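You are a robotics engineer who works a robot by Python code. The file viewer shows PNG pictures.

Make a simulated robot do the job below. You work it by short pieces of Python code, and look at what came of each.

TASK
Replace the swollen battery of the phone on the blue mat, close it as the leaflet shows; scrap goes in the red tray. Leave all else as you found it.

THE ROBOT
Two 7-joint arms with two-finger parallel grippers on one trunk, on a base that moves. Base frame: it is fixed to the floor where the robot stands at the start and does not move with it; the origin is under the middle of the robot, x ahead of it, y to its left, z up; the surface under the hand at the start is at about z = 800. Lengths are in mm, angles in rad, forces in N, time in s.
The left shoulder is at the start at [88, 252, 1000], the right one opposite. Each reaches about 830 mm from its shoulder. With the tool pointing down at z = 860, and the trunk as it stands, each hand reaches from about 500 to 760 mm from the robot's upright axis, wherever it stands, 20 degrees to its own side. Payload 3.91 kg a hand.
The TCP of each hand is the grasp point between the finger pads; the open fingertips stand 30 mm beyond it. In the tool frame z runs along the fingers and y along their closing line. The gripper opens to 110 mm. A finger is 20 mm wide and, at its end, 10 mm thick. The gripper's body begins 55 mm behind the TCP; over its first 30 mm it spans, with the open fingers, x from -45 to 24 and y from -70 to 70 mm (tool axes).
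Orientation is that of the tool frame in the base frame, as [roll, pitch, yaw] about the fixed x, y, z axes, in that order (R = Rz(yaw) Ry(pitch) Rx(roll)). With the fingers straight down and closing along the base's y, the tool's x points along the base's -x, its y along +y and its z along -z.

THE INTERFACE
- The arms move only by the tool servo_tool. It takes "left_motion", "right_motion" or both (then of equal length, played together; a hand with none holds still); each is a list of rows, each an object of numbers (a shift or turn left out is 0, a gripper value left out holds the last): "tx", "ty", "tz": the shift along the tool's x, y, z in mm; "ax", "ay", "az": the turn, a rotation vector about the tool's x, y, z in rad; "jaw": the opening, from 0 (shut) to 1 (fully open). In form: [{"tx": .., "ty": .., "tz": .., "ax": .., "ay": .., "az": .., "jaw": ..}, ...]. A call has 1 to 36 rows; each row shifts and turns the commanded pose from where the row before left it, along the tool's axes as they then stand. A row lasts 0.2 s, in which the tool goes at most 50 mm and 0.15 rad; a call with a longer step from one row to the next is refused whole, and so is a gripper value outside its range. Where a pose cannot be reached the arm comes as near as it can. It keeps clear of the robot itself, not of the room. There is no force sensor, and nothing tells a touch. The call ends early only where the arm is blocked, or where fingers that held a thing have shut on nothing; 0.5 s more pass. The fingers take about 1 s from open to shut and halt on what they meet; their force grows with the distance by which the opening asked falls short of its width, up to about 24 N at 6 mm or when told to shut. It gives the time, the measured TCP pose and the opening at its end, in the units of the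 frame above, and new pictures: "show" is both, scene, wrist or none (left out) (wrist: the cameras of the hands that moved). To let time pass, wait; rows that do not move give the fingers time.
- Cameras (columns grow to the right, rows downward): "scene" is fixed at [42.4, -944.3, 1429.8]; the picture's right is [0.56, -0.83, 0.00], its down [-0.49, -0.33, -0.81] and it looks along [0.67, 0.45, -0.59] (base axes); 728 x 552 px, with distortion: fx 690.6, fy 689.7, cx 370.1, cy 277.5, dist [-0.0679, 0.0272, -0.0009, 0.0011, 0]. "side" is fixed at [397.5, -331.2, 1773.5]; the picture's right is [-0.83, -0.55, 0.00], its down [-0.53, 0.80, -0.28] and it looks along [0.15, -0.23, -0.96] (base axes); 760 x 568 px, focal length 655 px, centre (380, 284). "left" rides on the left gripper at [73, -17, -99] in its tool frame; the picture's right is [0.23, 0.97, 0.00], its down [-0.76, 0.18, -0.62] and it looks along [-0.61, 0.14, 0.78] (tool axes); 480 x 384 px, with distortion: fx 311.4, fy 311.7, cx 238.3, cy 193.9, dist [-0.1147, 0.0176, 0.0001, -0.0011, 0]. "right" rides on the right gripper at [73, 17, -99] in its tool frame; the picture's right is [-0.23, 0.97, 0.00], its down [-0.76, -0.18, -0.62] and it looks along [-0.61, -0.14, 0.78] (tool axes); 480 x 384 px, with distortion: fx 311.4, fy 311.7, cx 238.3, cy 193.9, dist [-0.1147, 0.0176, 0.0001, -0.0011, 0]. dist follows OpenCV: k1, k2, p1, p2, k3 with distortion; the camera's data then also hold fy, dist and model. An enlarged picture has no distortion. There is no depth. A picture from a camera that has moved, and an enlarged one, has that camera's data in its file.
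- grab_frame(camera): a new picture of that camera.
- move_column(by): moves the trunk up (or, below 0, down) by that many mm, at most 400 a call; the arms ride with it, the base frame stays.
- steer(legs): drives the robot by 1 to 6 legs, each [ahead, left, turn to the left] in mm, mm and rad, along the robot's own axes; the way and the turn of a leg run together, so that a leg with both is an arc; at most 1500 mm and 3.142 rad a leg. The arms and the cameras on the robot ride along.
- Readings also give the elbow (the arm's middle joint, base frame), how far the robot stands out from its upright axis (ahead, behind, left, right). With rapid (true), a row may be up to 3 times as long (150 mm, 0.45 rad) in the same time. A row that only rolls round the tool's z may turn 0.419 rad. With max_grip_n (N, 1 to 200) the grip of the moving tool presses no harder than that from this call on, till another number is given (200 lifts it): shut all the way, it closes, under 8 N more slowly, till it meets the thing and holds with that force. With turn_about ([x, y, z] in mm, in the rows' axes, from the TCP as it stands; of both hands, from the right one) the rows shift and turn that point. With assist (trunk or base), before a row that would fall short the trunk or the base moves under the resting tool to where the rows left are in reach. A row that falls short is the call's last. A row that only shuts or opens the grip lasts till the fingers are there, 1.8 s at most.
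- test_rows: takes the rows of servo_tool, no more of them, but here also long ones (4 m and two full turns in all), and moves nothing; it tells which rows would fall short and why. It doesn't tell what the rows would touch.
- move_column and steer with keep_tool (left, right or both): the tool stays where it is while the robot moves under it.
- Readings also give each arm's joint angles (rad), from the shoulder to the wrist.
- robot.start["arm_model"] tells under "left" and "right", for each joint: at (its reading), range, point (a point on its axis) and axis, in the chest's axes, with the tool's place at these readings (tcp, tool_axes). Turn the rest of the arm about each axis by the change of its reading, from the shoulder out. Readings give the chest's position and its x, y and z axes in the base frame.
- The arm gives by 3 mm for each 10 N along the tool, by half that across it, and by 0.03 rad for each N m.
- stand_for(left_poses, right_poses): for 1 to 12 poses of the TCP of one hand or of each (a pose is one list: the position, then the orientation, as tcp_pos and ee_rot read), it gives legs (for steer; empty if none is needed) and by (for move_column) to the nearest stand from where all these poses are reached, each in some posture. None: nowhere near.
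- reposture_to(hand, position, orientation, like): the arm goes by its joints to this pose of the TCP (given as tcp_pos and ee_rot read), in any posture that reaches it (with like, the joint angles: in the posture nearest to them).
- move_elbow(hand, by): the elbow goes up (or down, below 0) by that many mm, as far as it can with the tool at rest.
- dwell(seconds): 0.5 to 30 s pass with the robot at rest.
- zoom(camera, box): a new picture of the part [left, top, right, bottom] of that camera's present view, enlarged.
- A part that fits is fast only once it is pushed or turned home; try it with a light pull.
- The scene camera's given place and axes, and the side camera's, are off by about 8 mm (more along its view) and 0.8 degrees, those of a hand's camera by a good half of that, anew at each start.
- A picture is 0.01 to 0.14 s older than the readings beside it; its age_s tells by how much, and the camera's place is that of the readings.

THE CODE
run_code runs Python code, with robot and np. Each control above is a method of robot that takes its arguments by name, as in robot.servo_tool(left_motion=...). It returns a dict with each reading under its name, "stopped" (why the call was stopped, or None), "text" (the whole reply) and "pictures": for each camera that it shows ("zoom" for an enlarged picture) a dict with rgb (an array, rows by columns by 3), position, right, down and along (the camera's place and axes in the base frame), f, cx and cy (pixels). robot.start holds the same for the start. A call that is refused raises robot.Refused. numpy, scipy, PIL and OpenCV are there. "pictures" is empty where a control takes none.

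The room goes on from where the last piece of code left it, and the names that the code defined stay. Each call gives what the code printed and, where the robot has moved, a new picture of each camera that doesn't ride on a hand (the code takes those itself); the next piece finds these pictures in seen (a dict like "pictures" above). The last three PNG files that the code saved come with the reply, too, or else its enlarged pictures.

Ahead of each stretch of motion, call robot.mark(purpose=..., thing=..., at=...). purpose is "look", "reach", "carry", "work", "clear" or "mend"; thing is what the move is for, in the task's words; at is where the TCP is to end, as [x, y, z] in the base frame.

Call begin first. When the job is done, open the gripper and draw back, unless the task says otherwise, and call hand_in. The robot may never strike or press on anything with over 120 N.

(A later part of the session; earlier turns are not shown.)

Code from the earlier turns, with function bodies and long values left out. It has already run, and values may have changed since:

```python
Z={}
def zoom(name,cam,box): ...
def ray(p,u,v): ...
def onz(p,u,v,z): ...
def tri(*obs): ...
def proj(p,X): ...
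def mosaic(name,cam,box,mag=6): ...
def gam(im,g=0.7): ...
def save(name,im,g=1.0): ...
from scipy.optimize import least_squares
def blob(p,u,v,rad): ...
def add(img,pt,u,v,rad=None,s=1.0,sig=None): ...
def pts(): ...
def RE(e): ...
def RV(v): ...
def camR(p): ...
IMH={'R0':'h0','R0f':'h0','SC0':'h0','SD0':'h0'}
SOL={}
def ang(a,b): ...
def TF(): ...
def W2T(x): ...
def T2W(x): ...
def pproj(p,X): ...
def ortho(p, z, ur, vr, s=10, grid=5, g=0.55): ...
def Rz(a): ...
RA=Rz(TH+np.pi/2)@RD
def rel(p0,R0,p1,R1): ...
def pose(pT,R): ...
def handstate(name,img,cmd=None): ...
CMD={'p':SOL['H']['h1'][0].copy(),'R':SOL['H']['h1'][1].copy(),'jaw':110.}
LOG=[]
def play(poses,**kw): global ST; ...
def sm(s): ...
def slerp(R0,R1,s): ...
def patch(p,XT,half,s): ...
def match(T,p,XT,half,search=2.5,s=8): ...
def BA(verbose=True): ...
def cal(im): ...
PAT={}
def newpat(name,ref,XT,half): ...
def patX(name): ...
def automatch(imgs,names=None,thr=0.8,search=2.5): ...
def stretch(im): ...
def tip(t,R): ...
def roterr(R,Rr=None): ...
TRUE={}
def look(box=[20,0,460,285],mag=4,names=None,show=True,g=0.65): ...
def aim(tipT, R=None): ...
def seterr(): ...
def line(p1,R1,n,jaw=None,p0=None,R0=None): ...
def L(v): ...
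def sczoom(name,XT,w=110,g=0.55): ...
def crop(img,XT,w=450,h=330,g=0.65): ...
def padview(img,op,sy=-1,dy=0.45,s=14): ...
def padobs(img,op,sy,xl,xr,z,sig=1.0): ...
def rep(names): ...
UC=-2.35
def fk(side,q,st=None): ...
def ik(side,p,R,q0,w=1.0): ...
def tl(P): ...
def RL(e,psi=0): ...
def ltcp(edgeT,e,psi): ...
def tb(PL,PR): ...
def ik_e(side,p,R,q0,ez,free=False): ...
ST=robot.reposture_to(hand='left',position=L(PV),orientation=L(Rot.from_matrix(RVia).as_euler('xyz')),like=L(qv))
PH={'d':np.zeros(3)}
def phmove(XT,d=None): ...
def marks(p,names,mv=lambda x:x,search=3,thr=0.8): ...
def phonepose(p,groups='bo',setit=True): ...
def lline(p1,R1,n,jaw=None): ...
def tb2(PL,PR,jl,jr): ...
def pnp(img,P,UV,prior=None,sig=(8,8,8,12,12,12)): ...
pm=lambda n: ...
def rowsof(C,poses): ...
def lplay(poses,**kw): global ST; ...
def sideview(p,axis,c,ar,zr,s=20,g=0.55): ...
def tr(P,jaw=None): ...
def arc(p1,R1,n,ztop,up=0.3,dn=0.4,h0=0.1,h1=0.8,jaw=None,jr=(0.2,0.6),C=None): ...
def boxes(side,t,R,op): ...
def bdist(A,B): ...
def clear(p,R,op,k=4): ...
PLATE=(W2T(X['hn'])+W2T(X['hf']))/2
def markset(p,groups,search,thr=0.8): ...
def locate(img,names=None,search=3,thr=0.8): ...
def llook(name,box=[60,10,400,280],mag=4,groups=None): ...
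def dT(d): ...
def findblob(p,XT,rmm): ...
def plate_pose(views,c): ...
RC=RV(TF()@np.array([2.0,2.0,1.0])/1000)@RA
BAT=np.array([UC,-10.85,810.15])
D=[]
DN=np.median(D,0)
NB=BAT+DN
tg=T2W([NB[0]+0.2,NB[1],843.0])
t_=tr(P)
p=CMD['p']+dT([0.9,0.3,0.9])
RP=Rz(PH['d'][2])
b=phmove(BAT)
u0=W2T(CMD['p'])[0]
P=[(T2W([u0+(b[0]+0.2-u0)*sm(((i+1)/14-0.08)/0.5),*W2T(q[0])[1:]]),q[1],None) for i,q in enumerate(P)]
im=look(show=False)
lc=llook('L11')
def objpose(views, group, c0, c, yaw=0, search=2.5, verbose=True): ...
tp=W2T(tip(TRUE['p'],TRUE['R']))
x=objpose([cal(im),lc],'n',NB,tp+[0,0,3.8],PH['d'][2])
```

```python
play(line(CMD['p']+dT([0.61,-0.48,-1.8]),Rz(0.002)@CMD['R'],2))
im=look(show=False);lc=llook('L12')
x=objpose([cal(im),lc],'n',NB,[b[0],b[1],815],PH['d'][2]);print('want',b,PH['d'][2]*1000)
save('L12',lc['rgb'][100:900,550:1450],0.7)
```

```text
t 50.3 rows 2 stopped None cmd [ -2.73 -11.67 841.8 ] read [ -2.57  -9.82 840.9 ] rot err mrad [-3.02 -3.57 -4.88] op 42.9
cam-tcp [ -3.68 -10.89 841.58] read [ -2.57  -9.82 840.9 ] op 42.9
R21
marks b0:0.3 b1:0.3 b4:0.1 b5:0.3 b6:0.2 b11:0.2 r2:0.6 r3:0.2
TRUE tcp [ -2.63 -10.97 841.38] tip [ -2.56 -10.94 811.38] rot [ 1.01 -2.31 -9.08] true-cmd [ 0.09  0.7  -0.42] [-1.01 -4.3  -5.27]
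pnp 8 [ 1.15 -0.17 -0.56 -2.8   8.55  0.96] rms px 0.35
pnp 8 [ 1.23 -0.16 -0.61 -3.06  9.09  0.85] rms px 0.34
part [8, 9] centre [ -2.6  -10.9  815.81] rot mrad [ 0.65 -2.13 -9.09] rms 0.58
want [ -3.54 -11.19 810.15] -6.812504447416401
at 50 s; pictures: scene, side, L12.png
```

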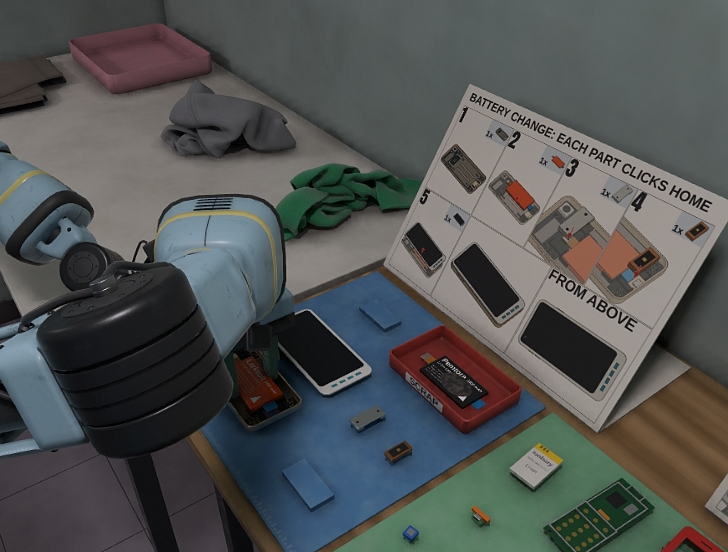

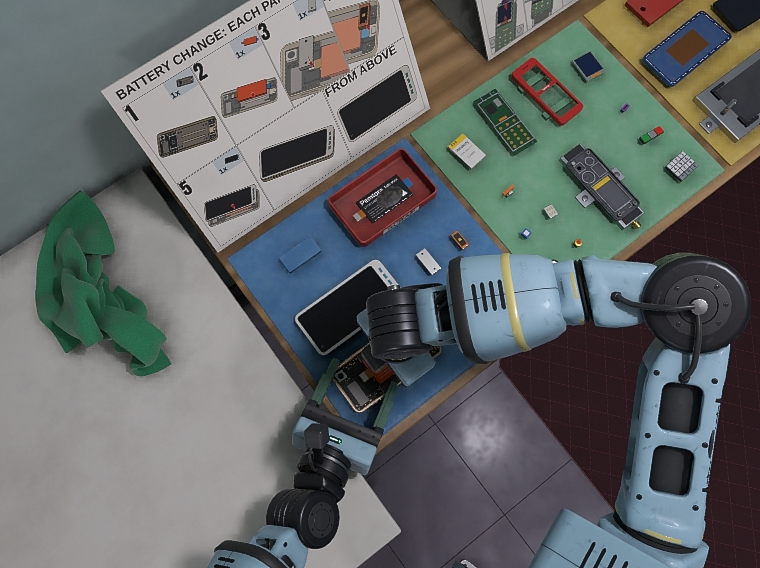

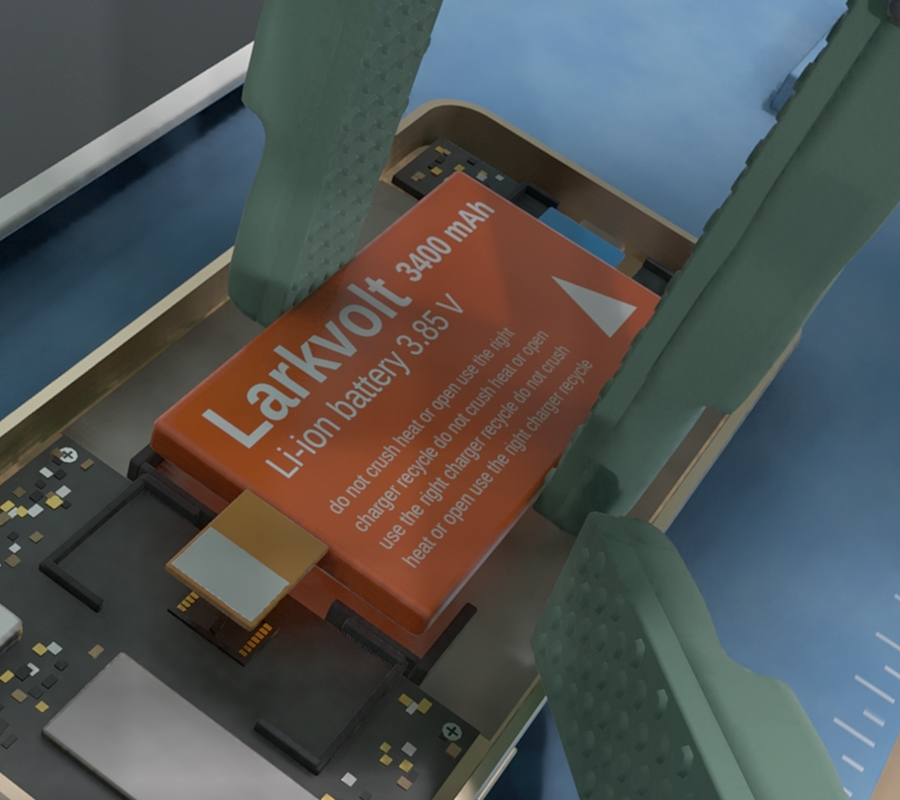

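```python
play(line(CMD['p']+dT([-0.7,-0.25,-0.9]),CMD['R'],2))
im=look(show=False)
x=objpose([cal(im)],'n',NB,[b[0],b[1],815],PH['d'][2]);print('want',b,PH['d'][2]*1000)
for l in LOG[-3:]: print(l[2])
```

```text
t 51.3 rows 2 stopped None cmd [ -3.43 -11.92 840.9 ] read [ -2.95 -11.13 839.9 ] rot err mrad [-3.02 -3.57 -4.88] op 42.9
cam-tcp [ -4.26 -11.87 840.34] read [ -2.95 -11.13 839.9 ] op 42.9
R22
marks b0:0.3 b1:0.3 b4:0.2 b5:0.3 b6:0.1 b11:0.2 r2:0.4 r3:0.3
TRUE tcp [ -3.64 -11.51 840.21] tip [ -3.56 -11.51 810.21] rot [ 0.12 -2.59 -8.92] true-cmd [-0.21  0.41 -0.69] [-1.9  -4.57 -5.11]
part [8] centre [ -3.55 -11.52 814.75] rot mrad [-0.46 -2.71 -9.01] rms 0.08
want [ -3.54 -11.19 810.15] -6.812504447416401
[-0.035, 2.103, 0.531, 2.018, 1.874, -1.222, -0.522]
[-0.04, 2.105, 0.531, 2.012, 1.874, -1.22, -0.525]
[-0.04, 2.103, 0.527, 2.016, 1.871, -1.218, -0.524]
at 51 s; pictures: scene, side, 892_zoom.png, 893_zoom.png, 894_zoom.png
```

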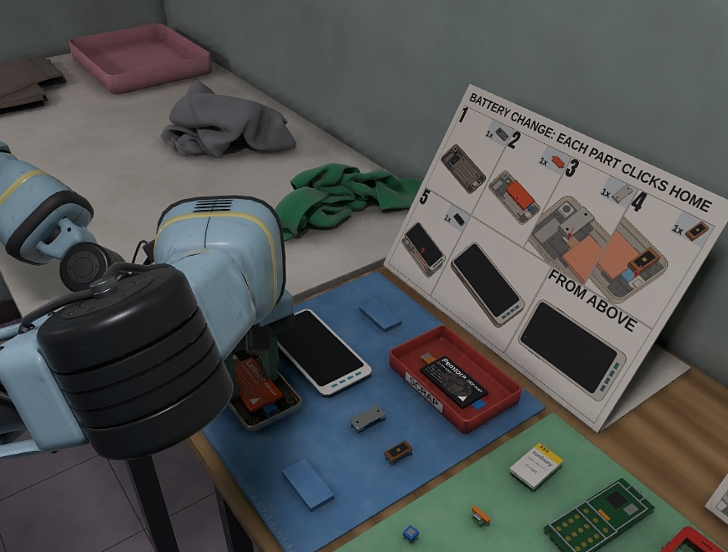

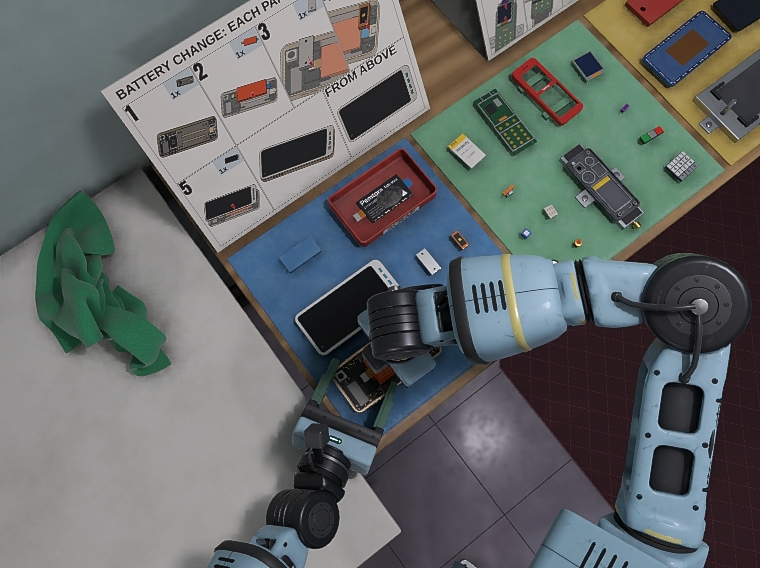

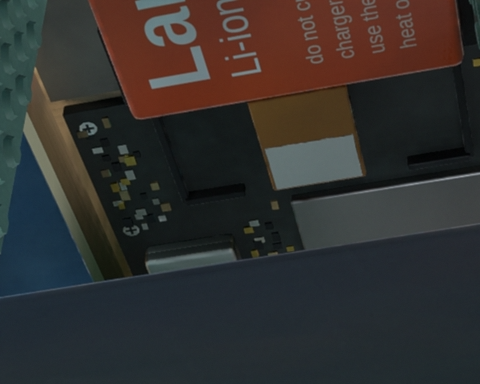

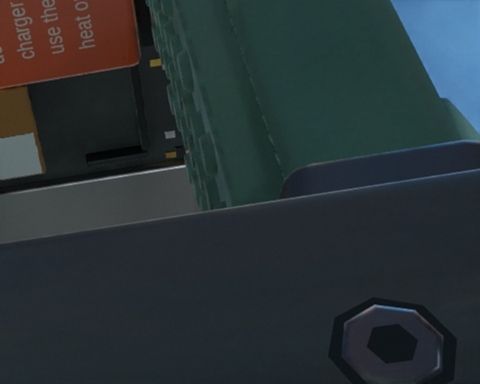

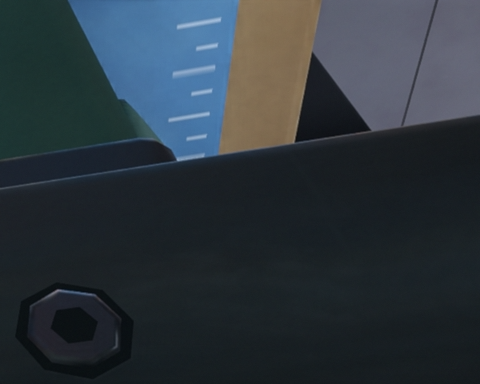

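```python
p0=CMD['p']
play([(p0+dT([0,0.25,-z]),CMD['R'],None) for z in(0.7,2.0,3.7,5.0)])
im=look(show=False);lc=llook('L13')
x=objpose([cal(im),lc],'n',NB,W2T(tip(TRUE['p'],TRUE['R']))+[0,0,4.5],PH['d'][2]);print('want',b,PH['d'][2]*1000)
save('v1',crop(im,[UC,-11,811],550,450));save('L13',lc['rgb'][100:900,550:1450],0.7)
```

```text
t 52.4 rows 4 stopped None cmd [ -3.43 -11.67 835.9 ] read [ -3.4  -11.07 836.5 ] rot err mrad [-3.04 -5.57 -4.88] op 42.9
cam-tcp [ -3.67 -12.69 835.01] read [ -3.4  -11.07 836.5 ] op 42.9
R23
marks b0:0.2 b1:0.2 b4:0.2 b5:0.4 b6:0.1 r2:0.6 r3:0.3
TRUE tcp [ -3.55 -11.61 836.77] tip [ -3.46 -11.6  806.77] rot [ 0.03 -3.11 -8.85] true-cmd [-0.12  0.06  0.87] [-1.99 -5.09 -5.04]
pnp 10 [ 0.52 -0.22 -0.81 -3.45  5.55  3.54] rms px 0.2
pnp 10 [ 0.56 -0.22 -0.84 -3.58  5.79  3.51] rms px 0.22
part [8, 9] centre [ -3.42 -11.54 811.16] rot mrad [ 1.09 -2.23 -8.52] rms 0.13
want [ -3.54 -11.19 810.15] -6.812504447416401
at 52 s; pictures: scene, side, v1.png, L13.png
```

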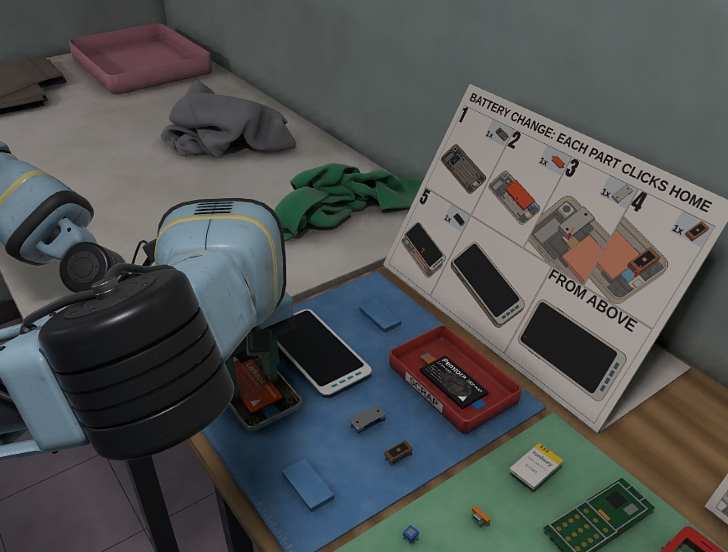

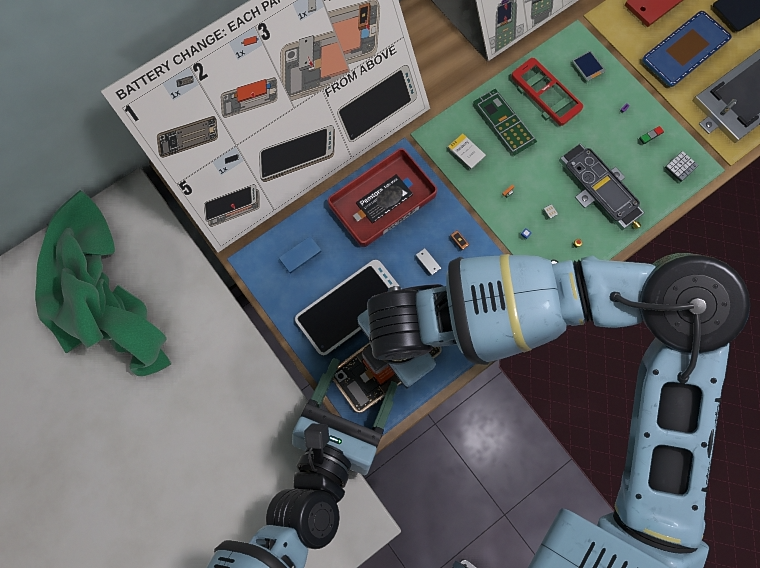

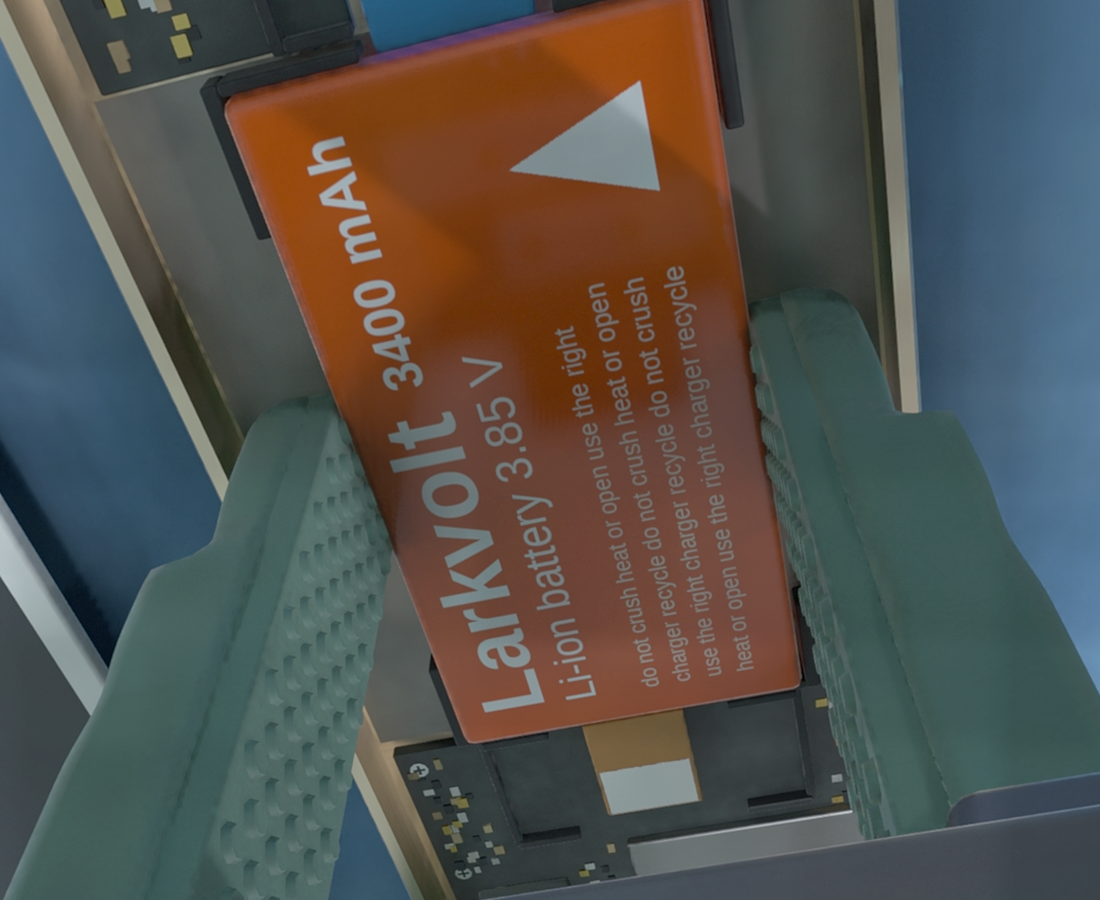

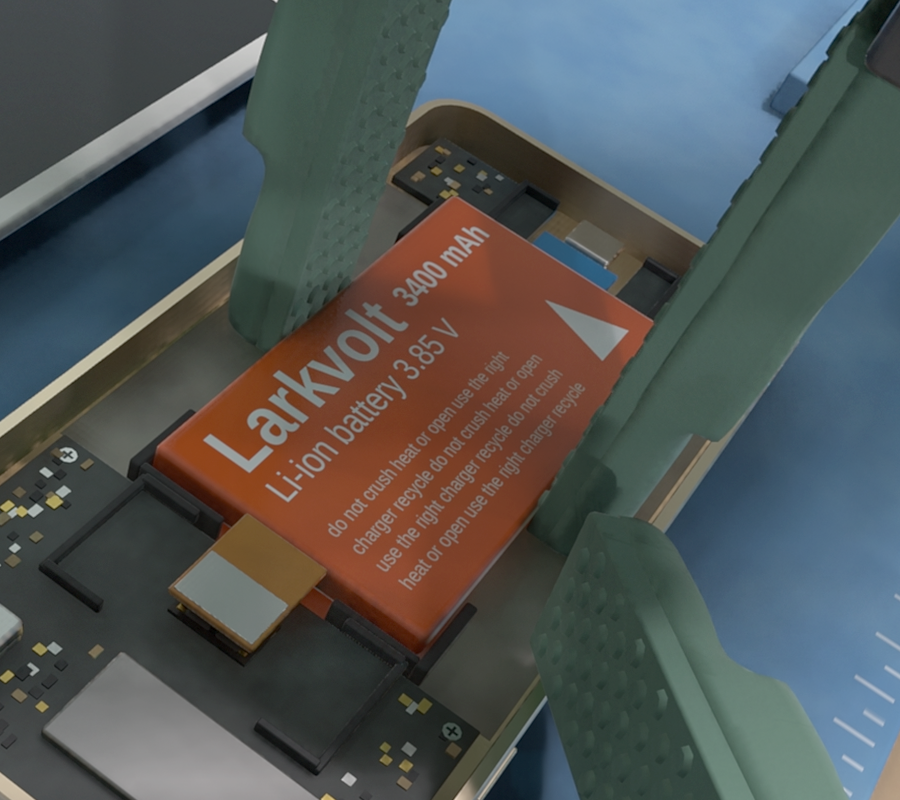

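```python
robot.mark(purpose='work',thing='new battery: press it home',at=L(T2W([b[0],b[1],835.7])))
p0=CMD['p']
play([(p0+dT([0,0.15,-z]),CMD['R'],None) for z in(1.3,2.6,3.4)])
im=look(show=False);lc=llook('L14')
x=objpose([cal(im),lc],'n',NB,W2T(tip(TRUE['p'],TRUE['R']))+[0,0,4.5],PH['d'][2]);print('want',b,PH['d'][2]*1000)
save('L14',np.hstack([lc['rgb'][100:900,550:1450],Z['L9']['rgb'][100:900,550:1450]]),0.7)
```

```text
t 53.1 rows 3 stopped None cmd [ -3.43 -11.52 832.5 ] read [ -2.94  -9.95 835.5 ] rot err mrad [-3.01 -1.39 -4.88] op 42.9
cam-tcp [ -3.95 -12.29 834.84] read [ -2.94  -9.95 835.5 ] op 42.9
R24
marks b0:0.2 b1:0.2 b4:0.1 b5:0.2 b6:0.1 r2:0.5 r3:0.5
TRUE tcp [ -3.63 -11.24 835.79] tip [ -3.61 -11.24 805.79] rot [-0.04 -0.53 -8.06] true-cmd [-0.2   0.28  3.29] [-2.06 -2.51 -4.25]
pnp 10 [ 0.54 -0.15 -0.92 -3.92  5.46  4.76] rms px 0.39
pnp 10 [ 0.63 -0.16 -0.98 -4.11  6.05  4.68] rms px 0.43
part [8, 9] centre [ -3.58 -11.17 810.17] rot mrad [ 0.39 -0.38 -8.17] rms 0.14
want [ -3.54 -11.19 810.15] -6.812504447416401
at 53 s; pictures: scene, side, L14.png
```

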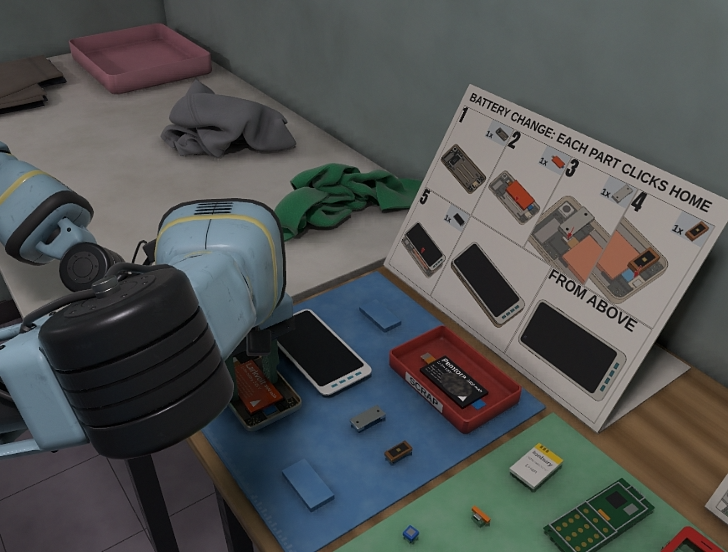

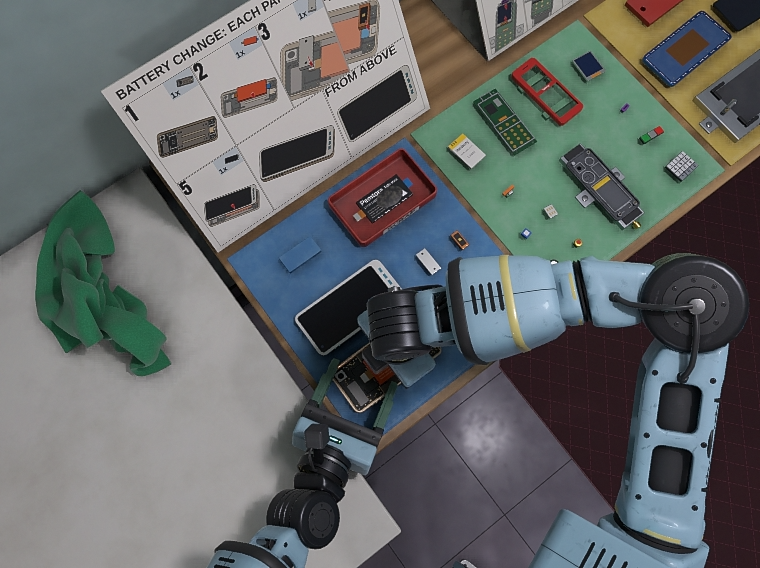

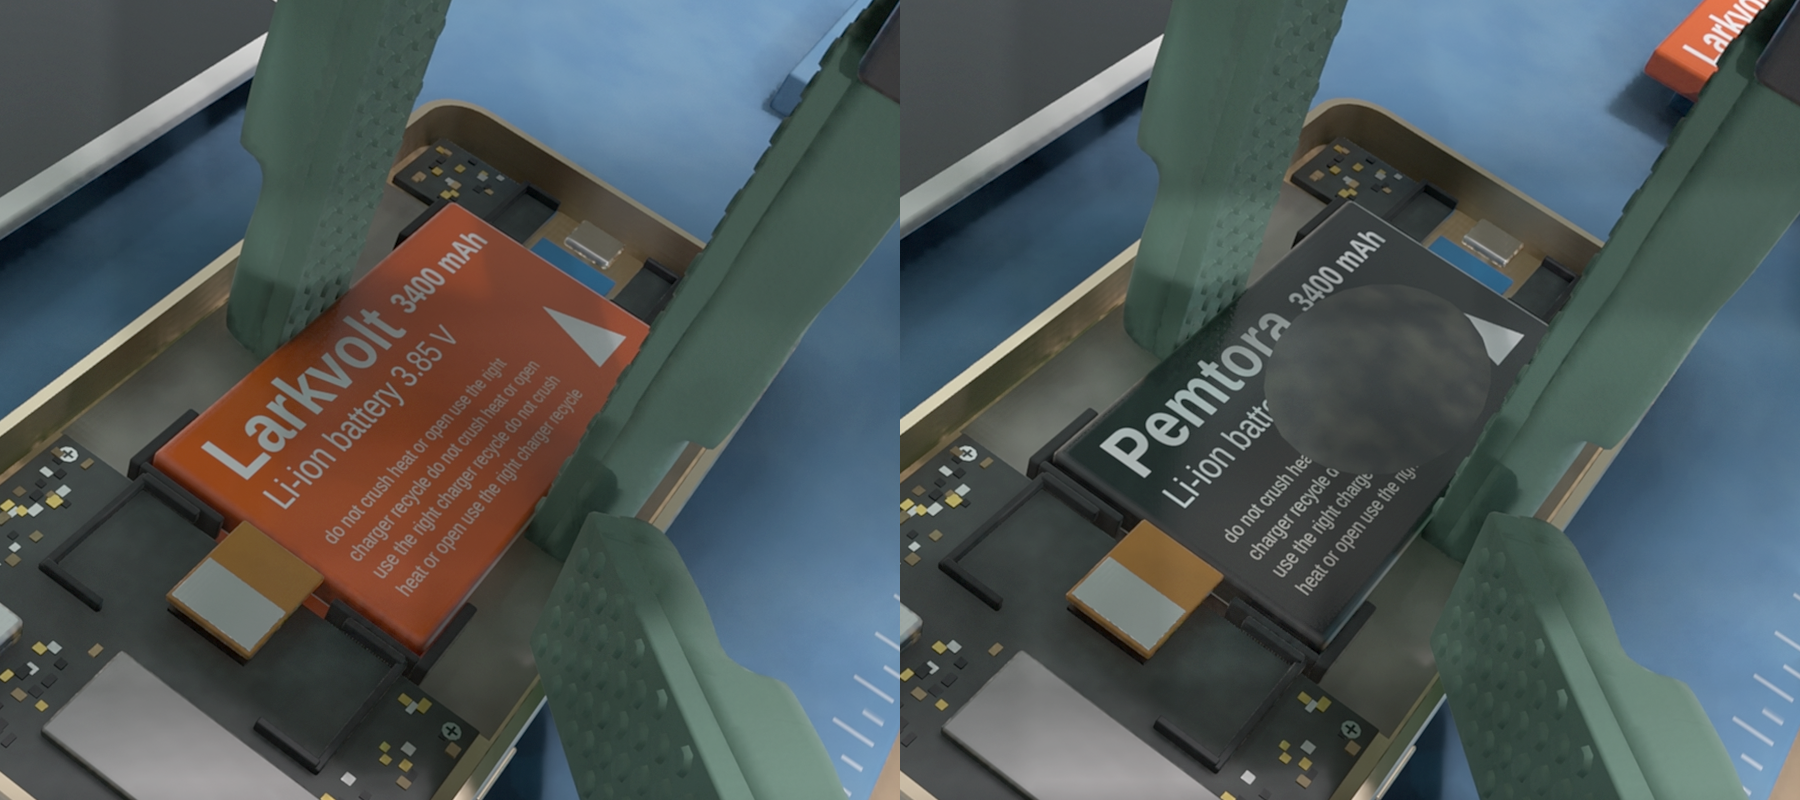

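```python
robot.mark(purpose='work',thing='new battery: light pull to check it',at=L(T2W([b[0],b[1],836])))
q=W2T(CMD['p']);play(line(T2W([q[0],q[1],837.1]),CMD['R'],3))
im=look(show=False)
x=objpose([cal(im)],'n',NB,W2T(tip(TRUE['p'],TRUE['R']))+[0,0,4.5],PH['d'][2]);print('want',b,PH['d'][2]*1000)
mosaic('SD25','side',[400,215,490,290],6);IMH['SD25']='h25';a=sczoom('SC25',[80,-172,812])
PLR,plyaw=plate_pose([cal('SD25'),cal('SC25')],[80.5,-142.3,815.3])
def spk_pose(views,c):
    x,e=tri(*[(p,*findblob(p,c,2.2)) for p in views]);print('speaker',W2T(x),np.round(e,2));return W2T(x)
SPR=spk_pose([cal('SD25'),cal('SC25')],[79,-203,816])
save('v1',a);save('v2',ortho(cal('SD25'),815.5,(52,108),(-220,-125),s=10,g=0.7))
```

```text
t 53.9 rows 3 stopped None cmd [ -3.43 -11.52 837.1 ] read [ -2.94  -9.95 835.5 ] rot err mrad [-3.01 -1.39 -4.88] op 42.9
cam-tcp [ -3.97 -12.3  834.83] read [ -2.94  -9.95 835.5 ] op 42.9
R25
marks b0:0.2 b1:0.2 b4:0.0 b5:0.2 b6:0.2 r2:0.4 r3:0.5
TRUE tcp [ -3.65 -11.24 835.8 ] tip [ -3.63 -11.25 805.8 ] rot [-0.12 -0.49 -7.98] true-cmd [-0.22  0.28 -1.3 ] [-2.13 -2.48 -4.17]
part [8] centre [ -3.61 -11.26 810.36] rot mrad [-1.21 -0.39 -8.26] rms 0.08
want [ -3.54 -11.19 810.15] -6.812504447416401
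plate [  80.38 -142.26  816.01] yaw -0.3 tilt 0.4 len 30.05 [0.02 0.02]
speaker [  78.63 -203.    816.86] [0.04 0.04]
at 54 s; pictures: scene, side, v1.png, v2.png
```

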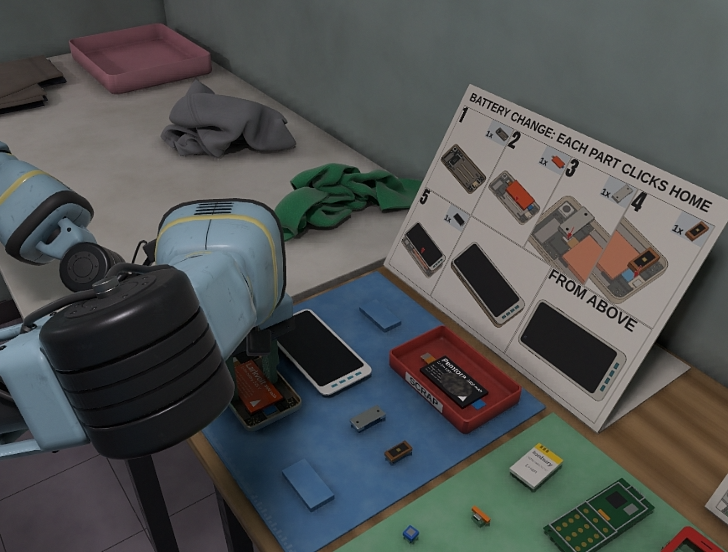

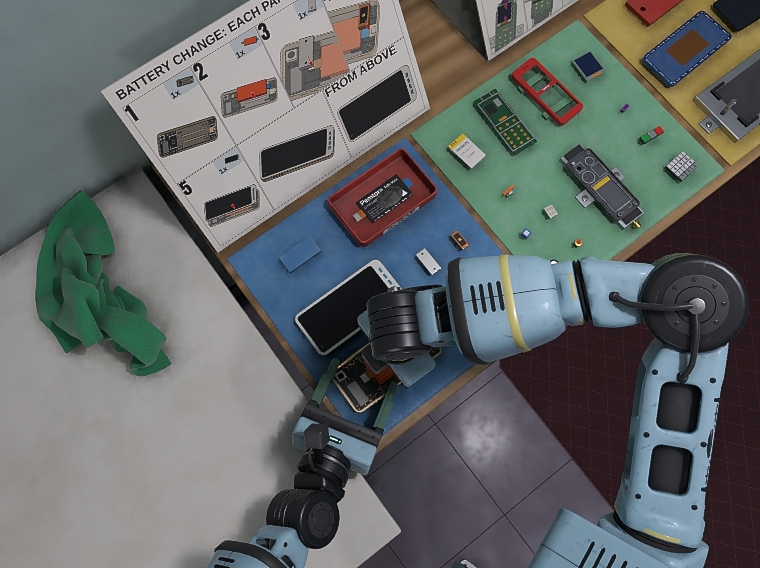

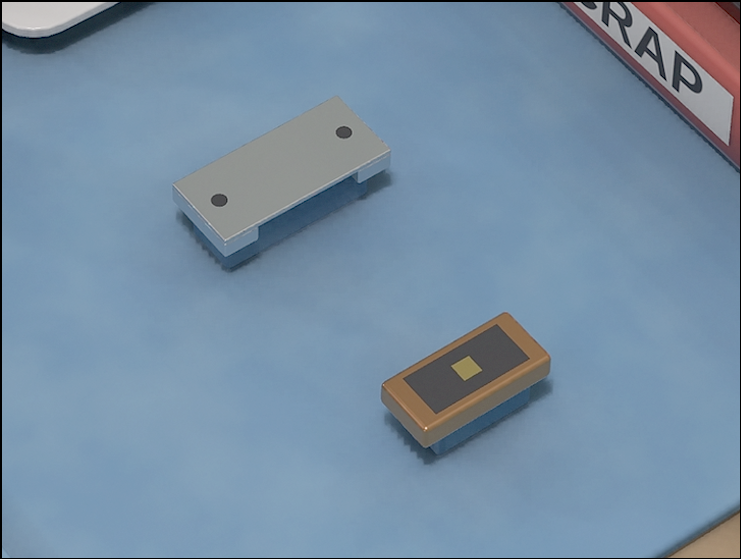

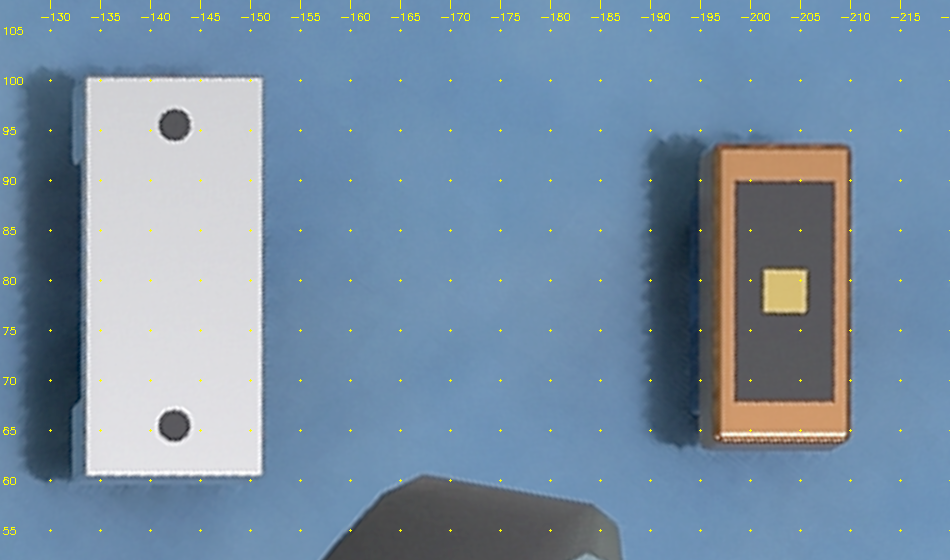

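```python
p=CMD['p']+dT([0,0,-0.7])
robot.mark(purpose='clear',thing='new battery in the phone',at=L(p+[0,0,22]))
play([(p,CMD['R'],None),(p,CMD['R'],47)])
tg=T2W([PLR[0]+0.3,PLR[1]+0.7,844.5])
robot.mark(purpose='reach',thing='cover plate on its rest',at=L(tg))
play(arc(tg,RC,12,860,up=0.3,dn=0.35,h0=0.17,h1=0.78))
im=look(show=False)
a=sczoom('SC26',[80,-142,815]);plate_pose([cal('SD25'),cal('SC25'),cal(im)],PLR)
save('v1',crop(im,[80,-142,812]));save('v2',a)
```

```text
t 54.9 rows 2 stopped None cmd [ -3.43 -11.52 836.4 ] read [ -3.3  -11.04 835.5 ] rot err mrad [-2.01 -1.4  -1.88] op 47.4
t 57.6 rows 12 stopped None cmd [  80.68 -141.56  844.5 ] read [  81.   -139.67  843.1 ] rot err mrad [-2.01 -2.59 -6.69] op 46.9
cam-tcp [  80.32 -142.24  844.4 ] read [  81.   -139.67  843.1 ] op 46.9
R26
marks b2:0.2 d0:0.3 d1:0.2 dt1:0.4 dt2:0.4 dt3:0.3 dt4:0.3
TRUE tcp [  81.08 -141.26  844.16] tip [  81.16 -141.25  814.16] rot [ 0.34 -2.98 -4.01] true-cmd [ 0.39  0.3  -0.34] [-1.66 -4.98 -5.02]
plate [  80.32 -142.24  816.1 ] yaw -0.1 tilt -0.4 len 30.04 [0.06 0.07 0.1 ]
at 58 s; pictures: scene, side, v1.png, v2.png
```

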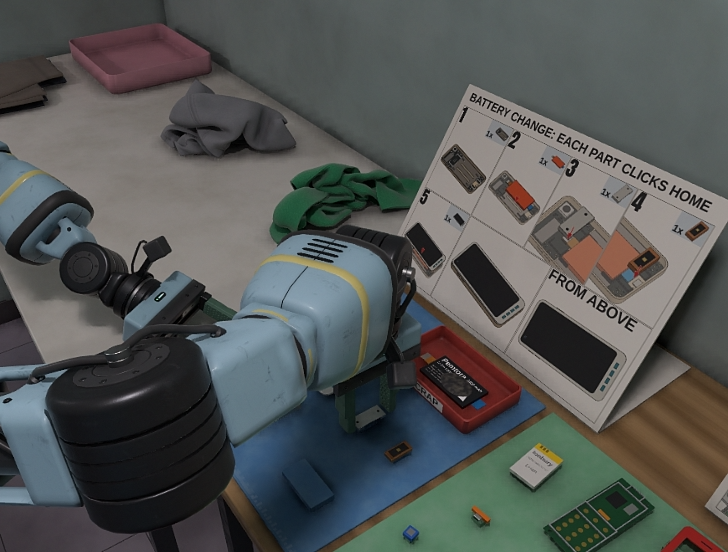

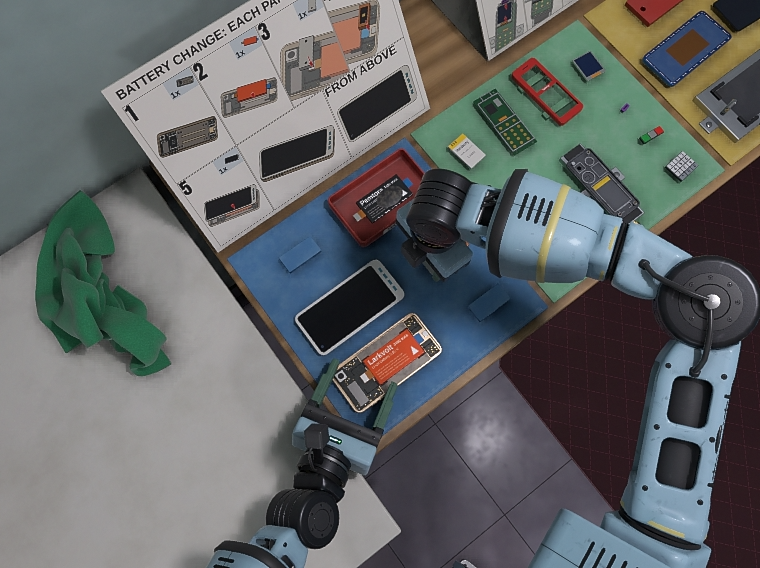

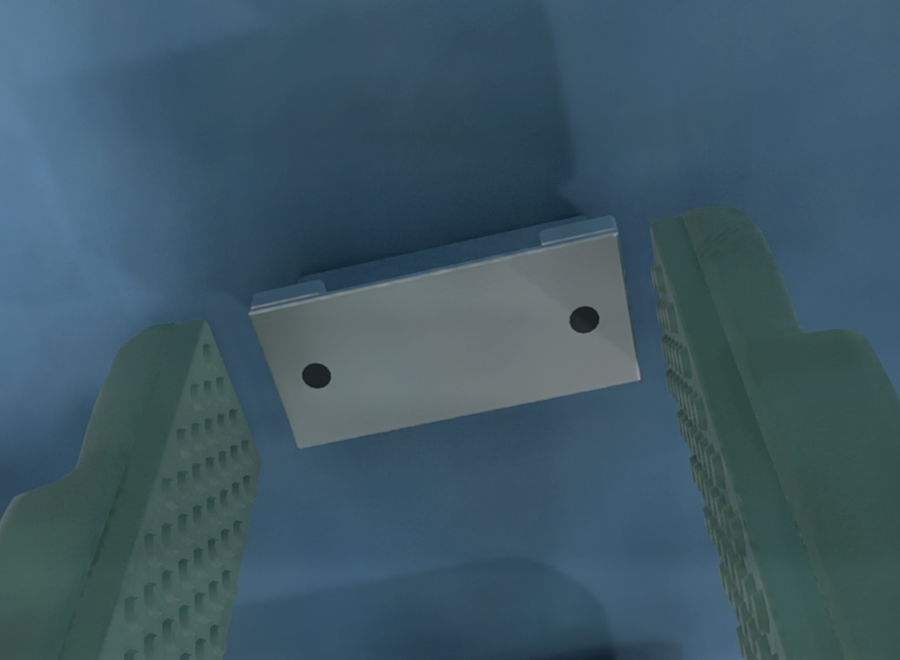

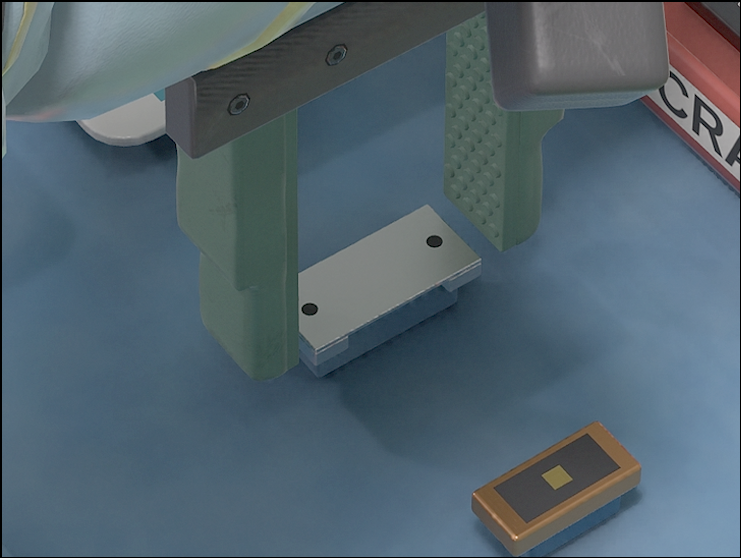

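```python
mosaic('SD26','side',[318,290,460,420],6);IMH['SD26']='h26';phonepose(cal('SD26'),'b')
# the new battery's label now serves as marks of the phone
for n in [n for n in PAT if n[0]=='n']: pass
def markset(p,groups,search,thr=0.8):
    M=[];P=[]
    for gs,mv in(('b',phmove),('n',lambda x:phmove(np.array(x)-DN)),('rd',lambda x:x)):
        m=marks(p,[n for n in PAT if n[0] in groups and n[0] in gs and n not in('r2','d2')],mv,search,thr);M+=m;P+=[T2W(mv(W2T(SOL['X'][n]))) for n,_ in m]
    return M,np.array(P)
GROUPS='brdn'
p=CMD['p']+dT([-0.5,-0.2,0.4])
play([(p,CMD['R'],None),(p,CMD['R'],0)],max_grip_n=20)
RP=Rz(PH['d'][2]);pl=phmove(PLATE);RC=RV(TF()@np.array([1.5,3.5,3.0])/1000)@RA
robot.mark(purpose='carry',thing='cover plate, back over the battery plug',at=L(T2W([pl[0],pl[1]+0.8,840])))
P=arc(T2W([pl[0]+0.3,pl[1]+0.4,844.6]),RP@RC,16,886,up=0.42,dn=0.36,h0=0.06,h1=0.72)
print([clear(q[0],q[1],40,1)[0][0] for q in P[7:]])
if ST['right_opening']>37:
    play(P)
    im=look(show=False);lc=llook('L15');a=sczoom('SC27',[0,42,815])
    c,yw=plate_pose([cal(im),lc],W2T(tip(TRUE['p'],TRUE['R']))+[0,-0.8,1.6]);print('want',pl,PH['d'][2]*1000)
    save('v1',crop(im,[UC,42,814],550,420));save('L15',lc['rgb'][300:1050,350:1250],0.7);save('v2',a)
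```

```text
phone 12 du,dv [-1.32 -0.37] yaw mrad -7.7 rms 0.02
t 58.5 rows 2 stopped None cmd [  80.18 -141.76  844.9 ] read [  80.38 -140.63  845.5 ] rot err mrad [-1.01 -5.59 -3.7 ] op 39.4
[31.7, 24.5, 20.4, 16.5, 10.4, 6.7, 6.6, 3.4, 3.4]
t 62.2 rows 16 stopped None cmd [ -2.95  42.85 844.6 ] read [ -3.4   41.34 844.2 ] rot err mrad [ 2.48 -4.1   0.98] op 39.4
cam-tcp [ -4.33  42.15 843.56] read [ -3.4   41.34 844.2 ] op 39.4
R27
marks b11:0.1 n0:0.1 n1:0.5 n4:0.3 n5:0.2 d3:0.2
TRUE tcp [ -3.28  41.58 843.06] tip [ -3.32  41.7  813.06] rot [ 4.27  1.37 -3.14] true-cmd [-0.32 -1.27 -1.54] [ 2.75 -2.13  1.53]
pnp 9 [ 0.05 -0.12 -0.69 -3.72  2.04  2.83] rms px 0.15
pnp 9 [ 0.03 -0.13 -0.66 -3.6   1.94  2.86] rms px 0.14
plate [ -3.25  40.67 815.22] yaw -13.3 tilt 0.8 len 30.16 [0.02 0.02]
want [ -3.25  42.45 811.68] -7.674342464091623
at 62 s; pictures: scene, side, v1.png, L15.png, v2.png
```

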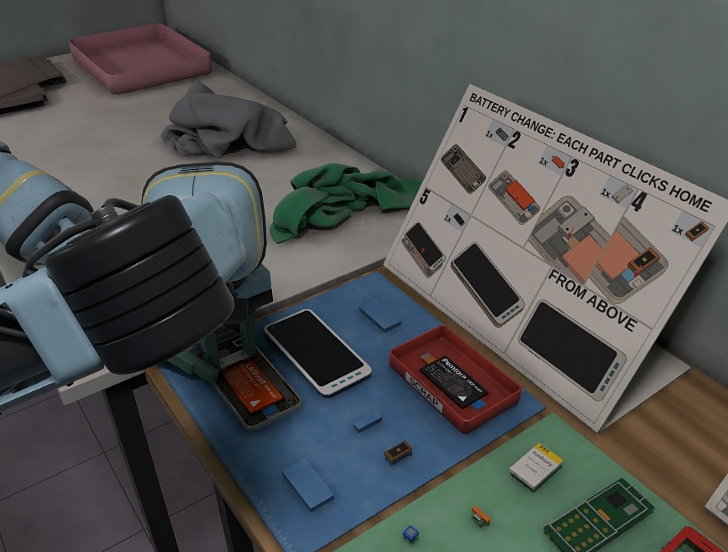

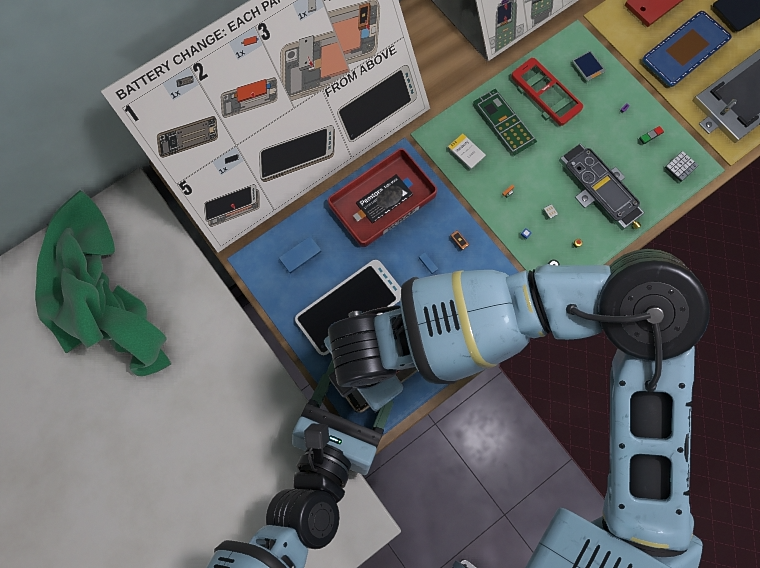

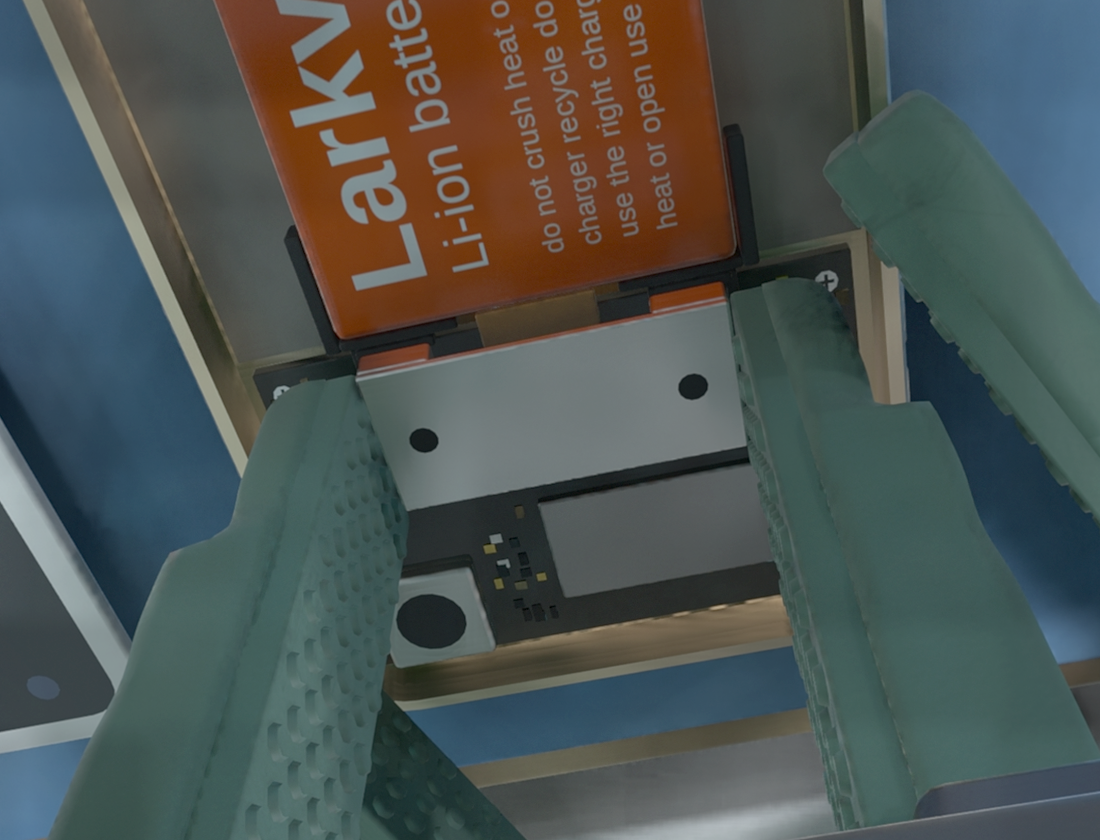

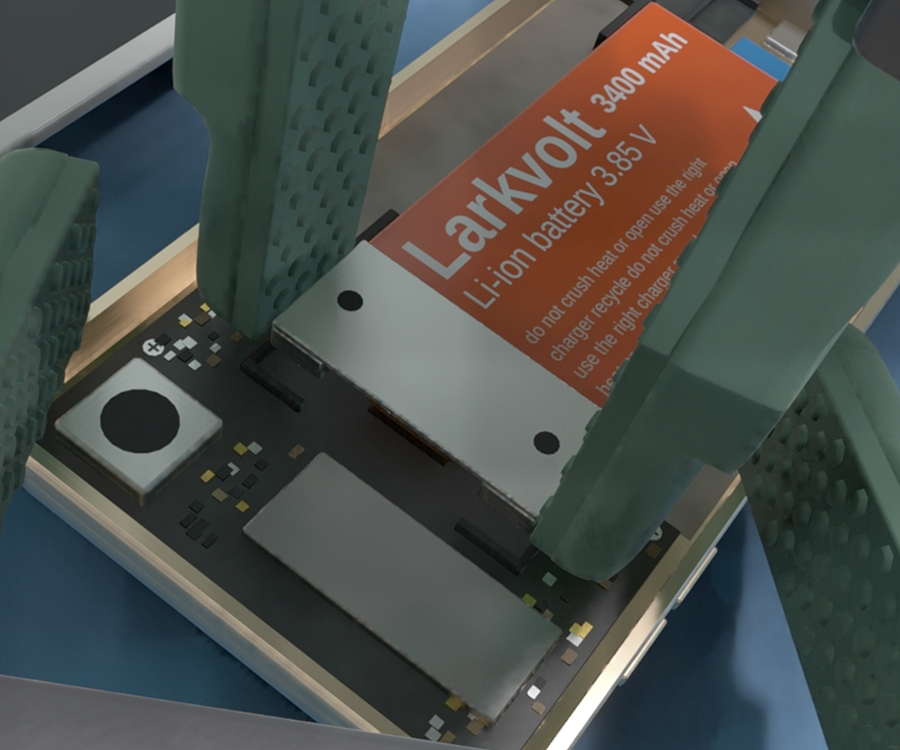

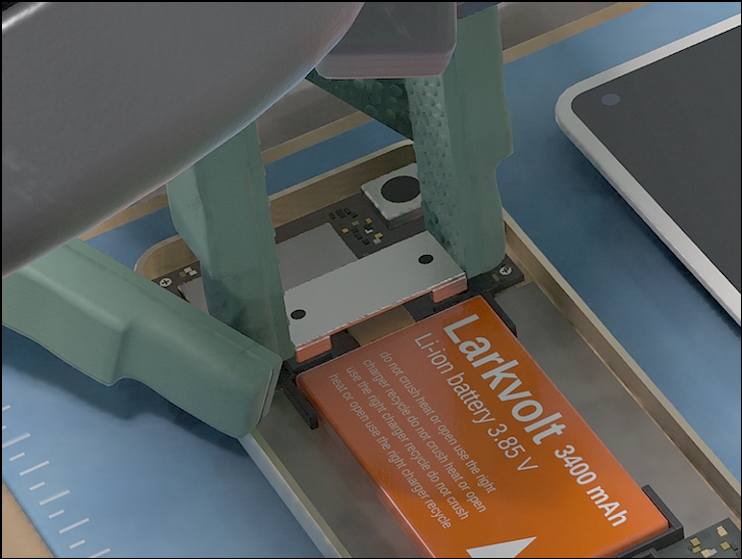

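```python
play(line(CMD['p']+dT([0,1.3,-1.0]),Rz(0.005)@CMD['R'],2))
def plcheck(n):
    global im,lc
    im=look(show=False);lc=llook(n)
    c,yw=plate_pose([cal(im),lc],W2T(tip(TRUE['p'],TRUE['R']))+[0,-1.0,2.1]);print('want',pl,PH['d'][2]*1000)
    save(n,lc['rgb'][400:1050,350:1250],0.7);return c
c=plcheck('L16')
```

```text
t 62.7 rows 2 stopped None cmd [ -2.95  44.15 843.6 ] read [ -3.15  43.02 842.8 ] rot err mrad [ 2.49 -4.09 -4.02] op 39.4
cam-tcp [ -4.    41.99 842.74] read [ -3.15  43.02 842.8 ] op 39.4
R28
marks b11:0.2 n0:0.0 n1:0.2 n4:0.3 n5:0.1
TRUE tcp [ -3.88  43.1  842.49] tip [ -3.89  43.21 812.5 ] rot [ 3.59  0.16 -2.91] true-cmd [-0.93 -1.05 -1.11] [ 2.08 -3.34 -3.24]
pnp 9 [ 0.06 -0.12 -0.7  -3.8   2.06  2.89] rms px 0.15
pnp 9 [ 0.04 -0.12 -0.68 -3.7   1.92  2.91] rms px 0.14
plate [ -3.81  42.2  814.61] yaw -12.9 tilt 1.5 len 30.16 [0.01 0.01]
want [ -3.25  42.45 811.68] -7.674342464091623
at 63 s; pictures: scene, side, L16.png
```

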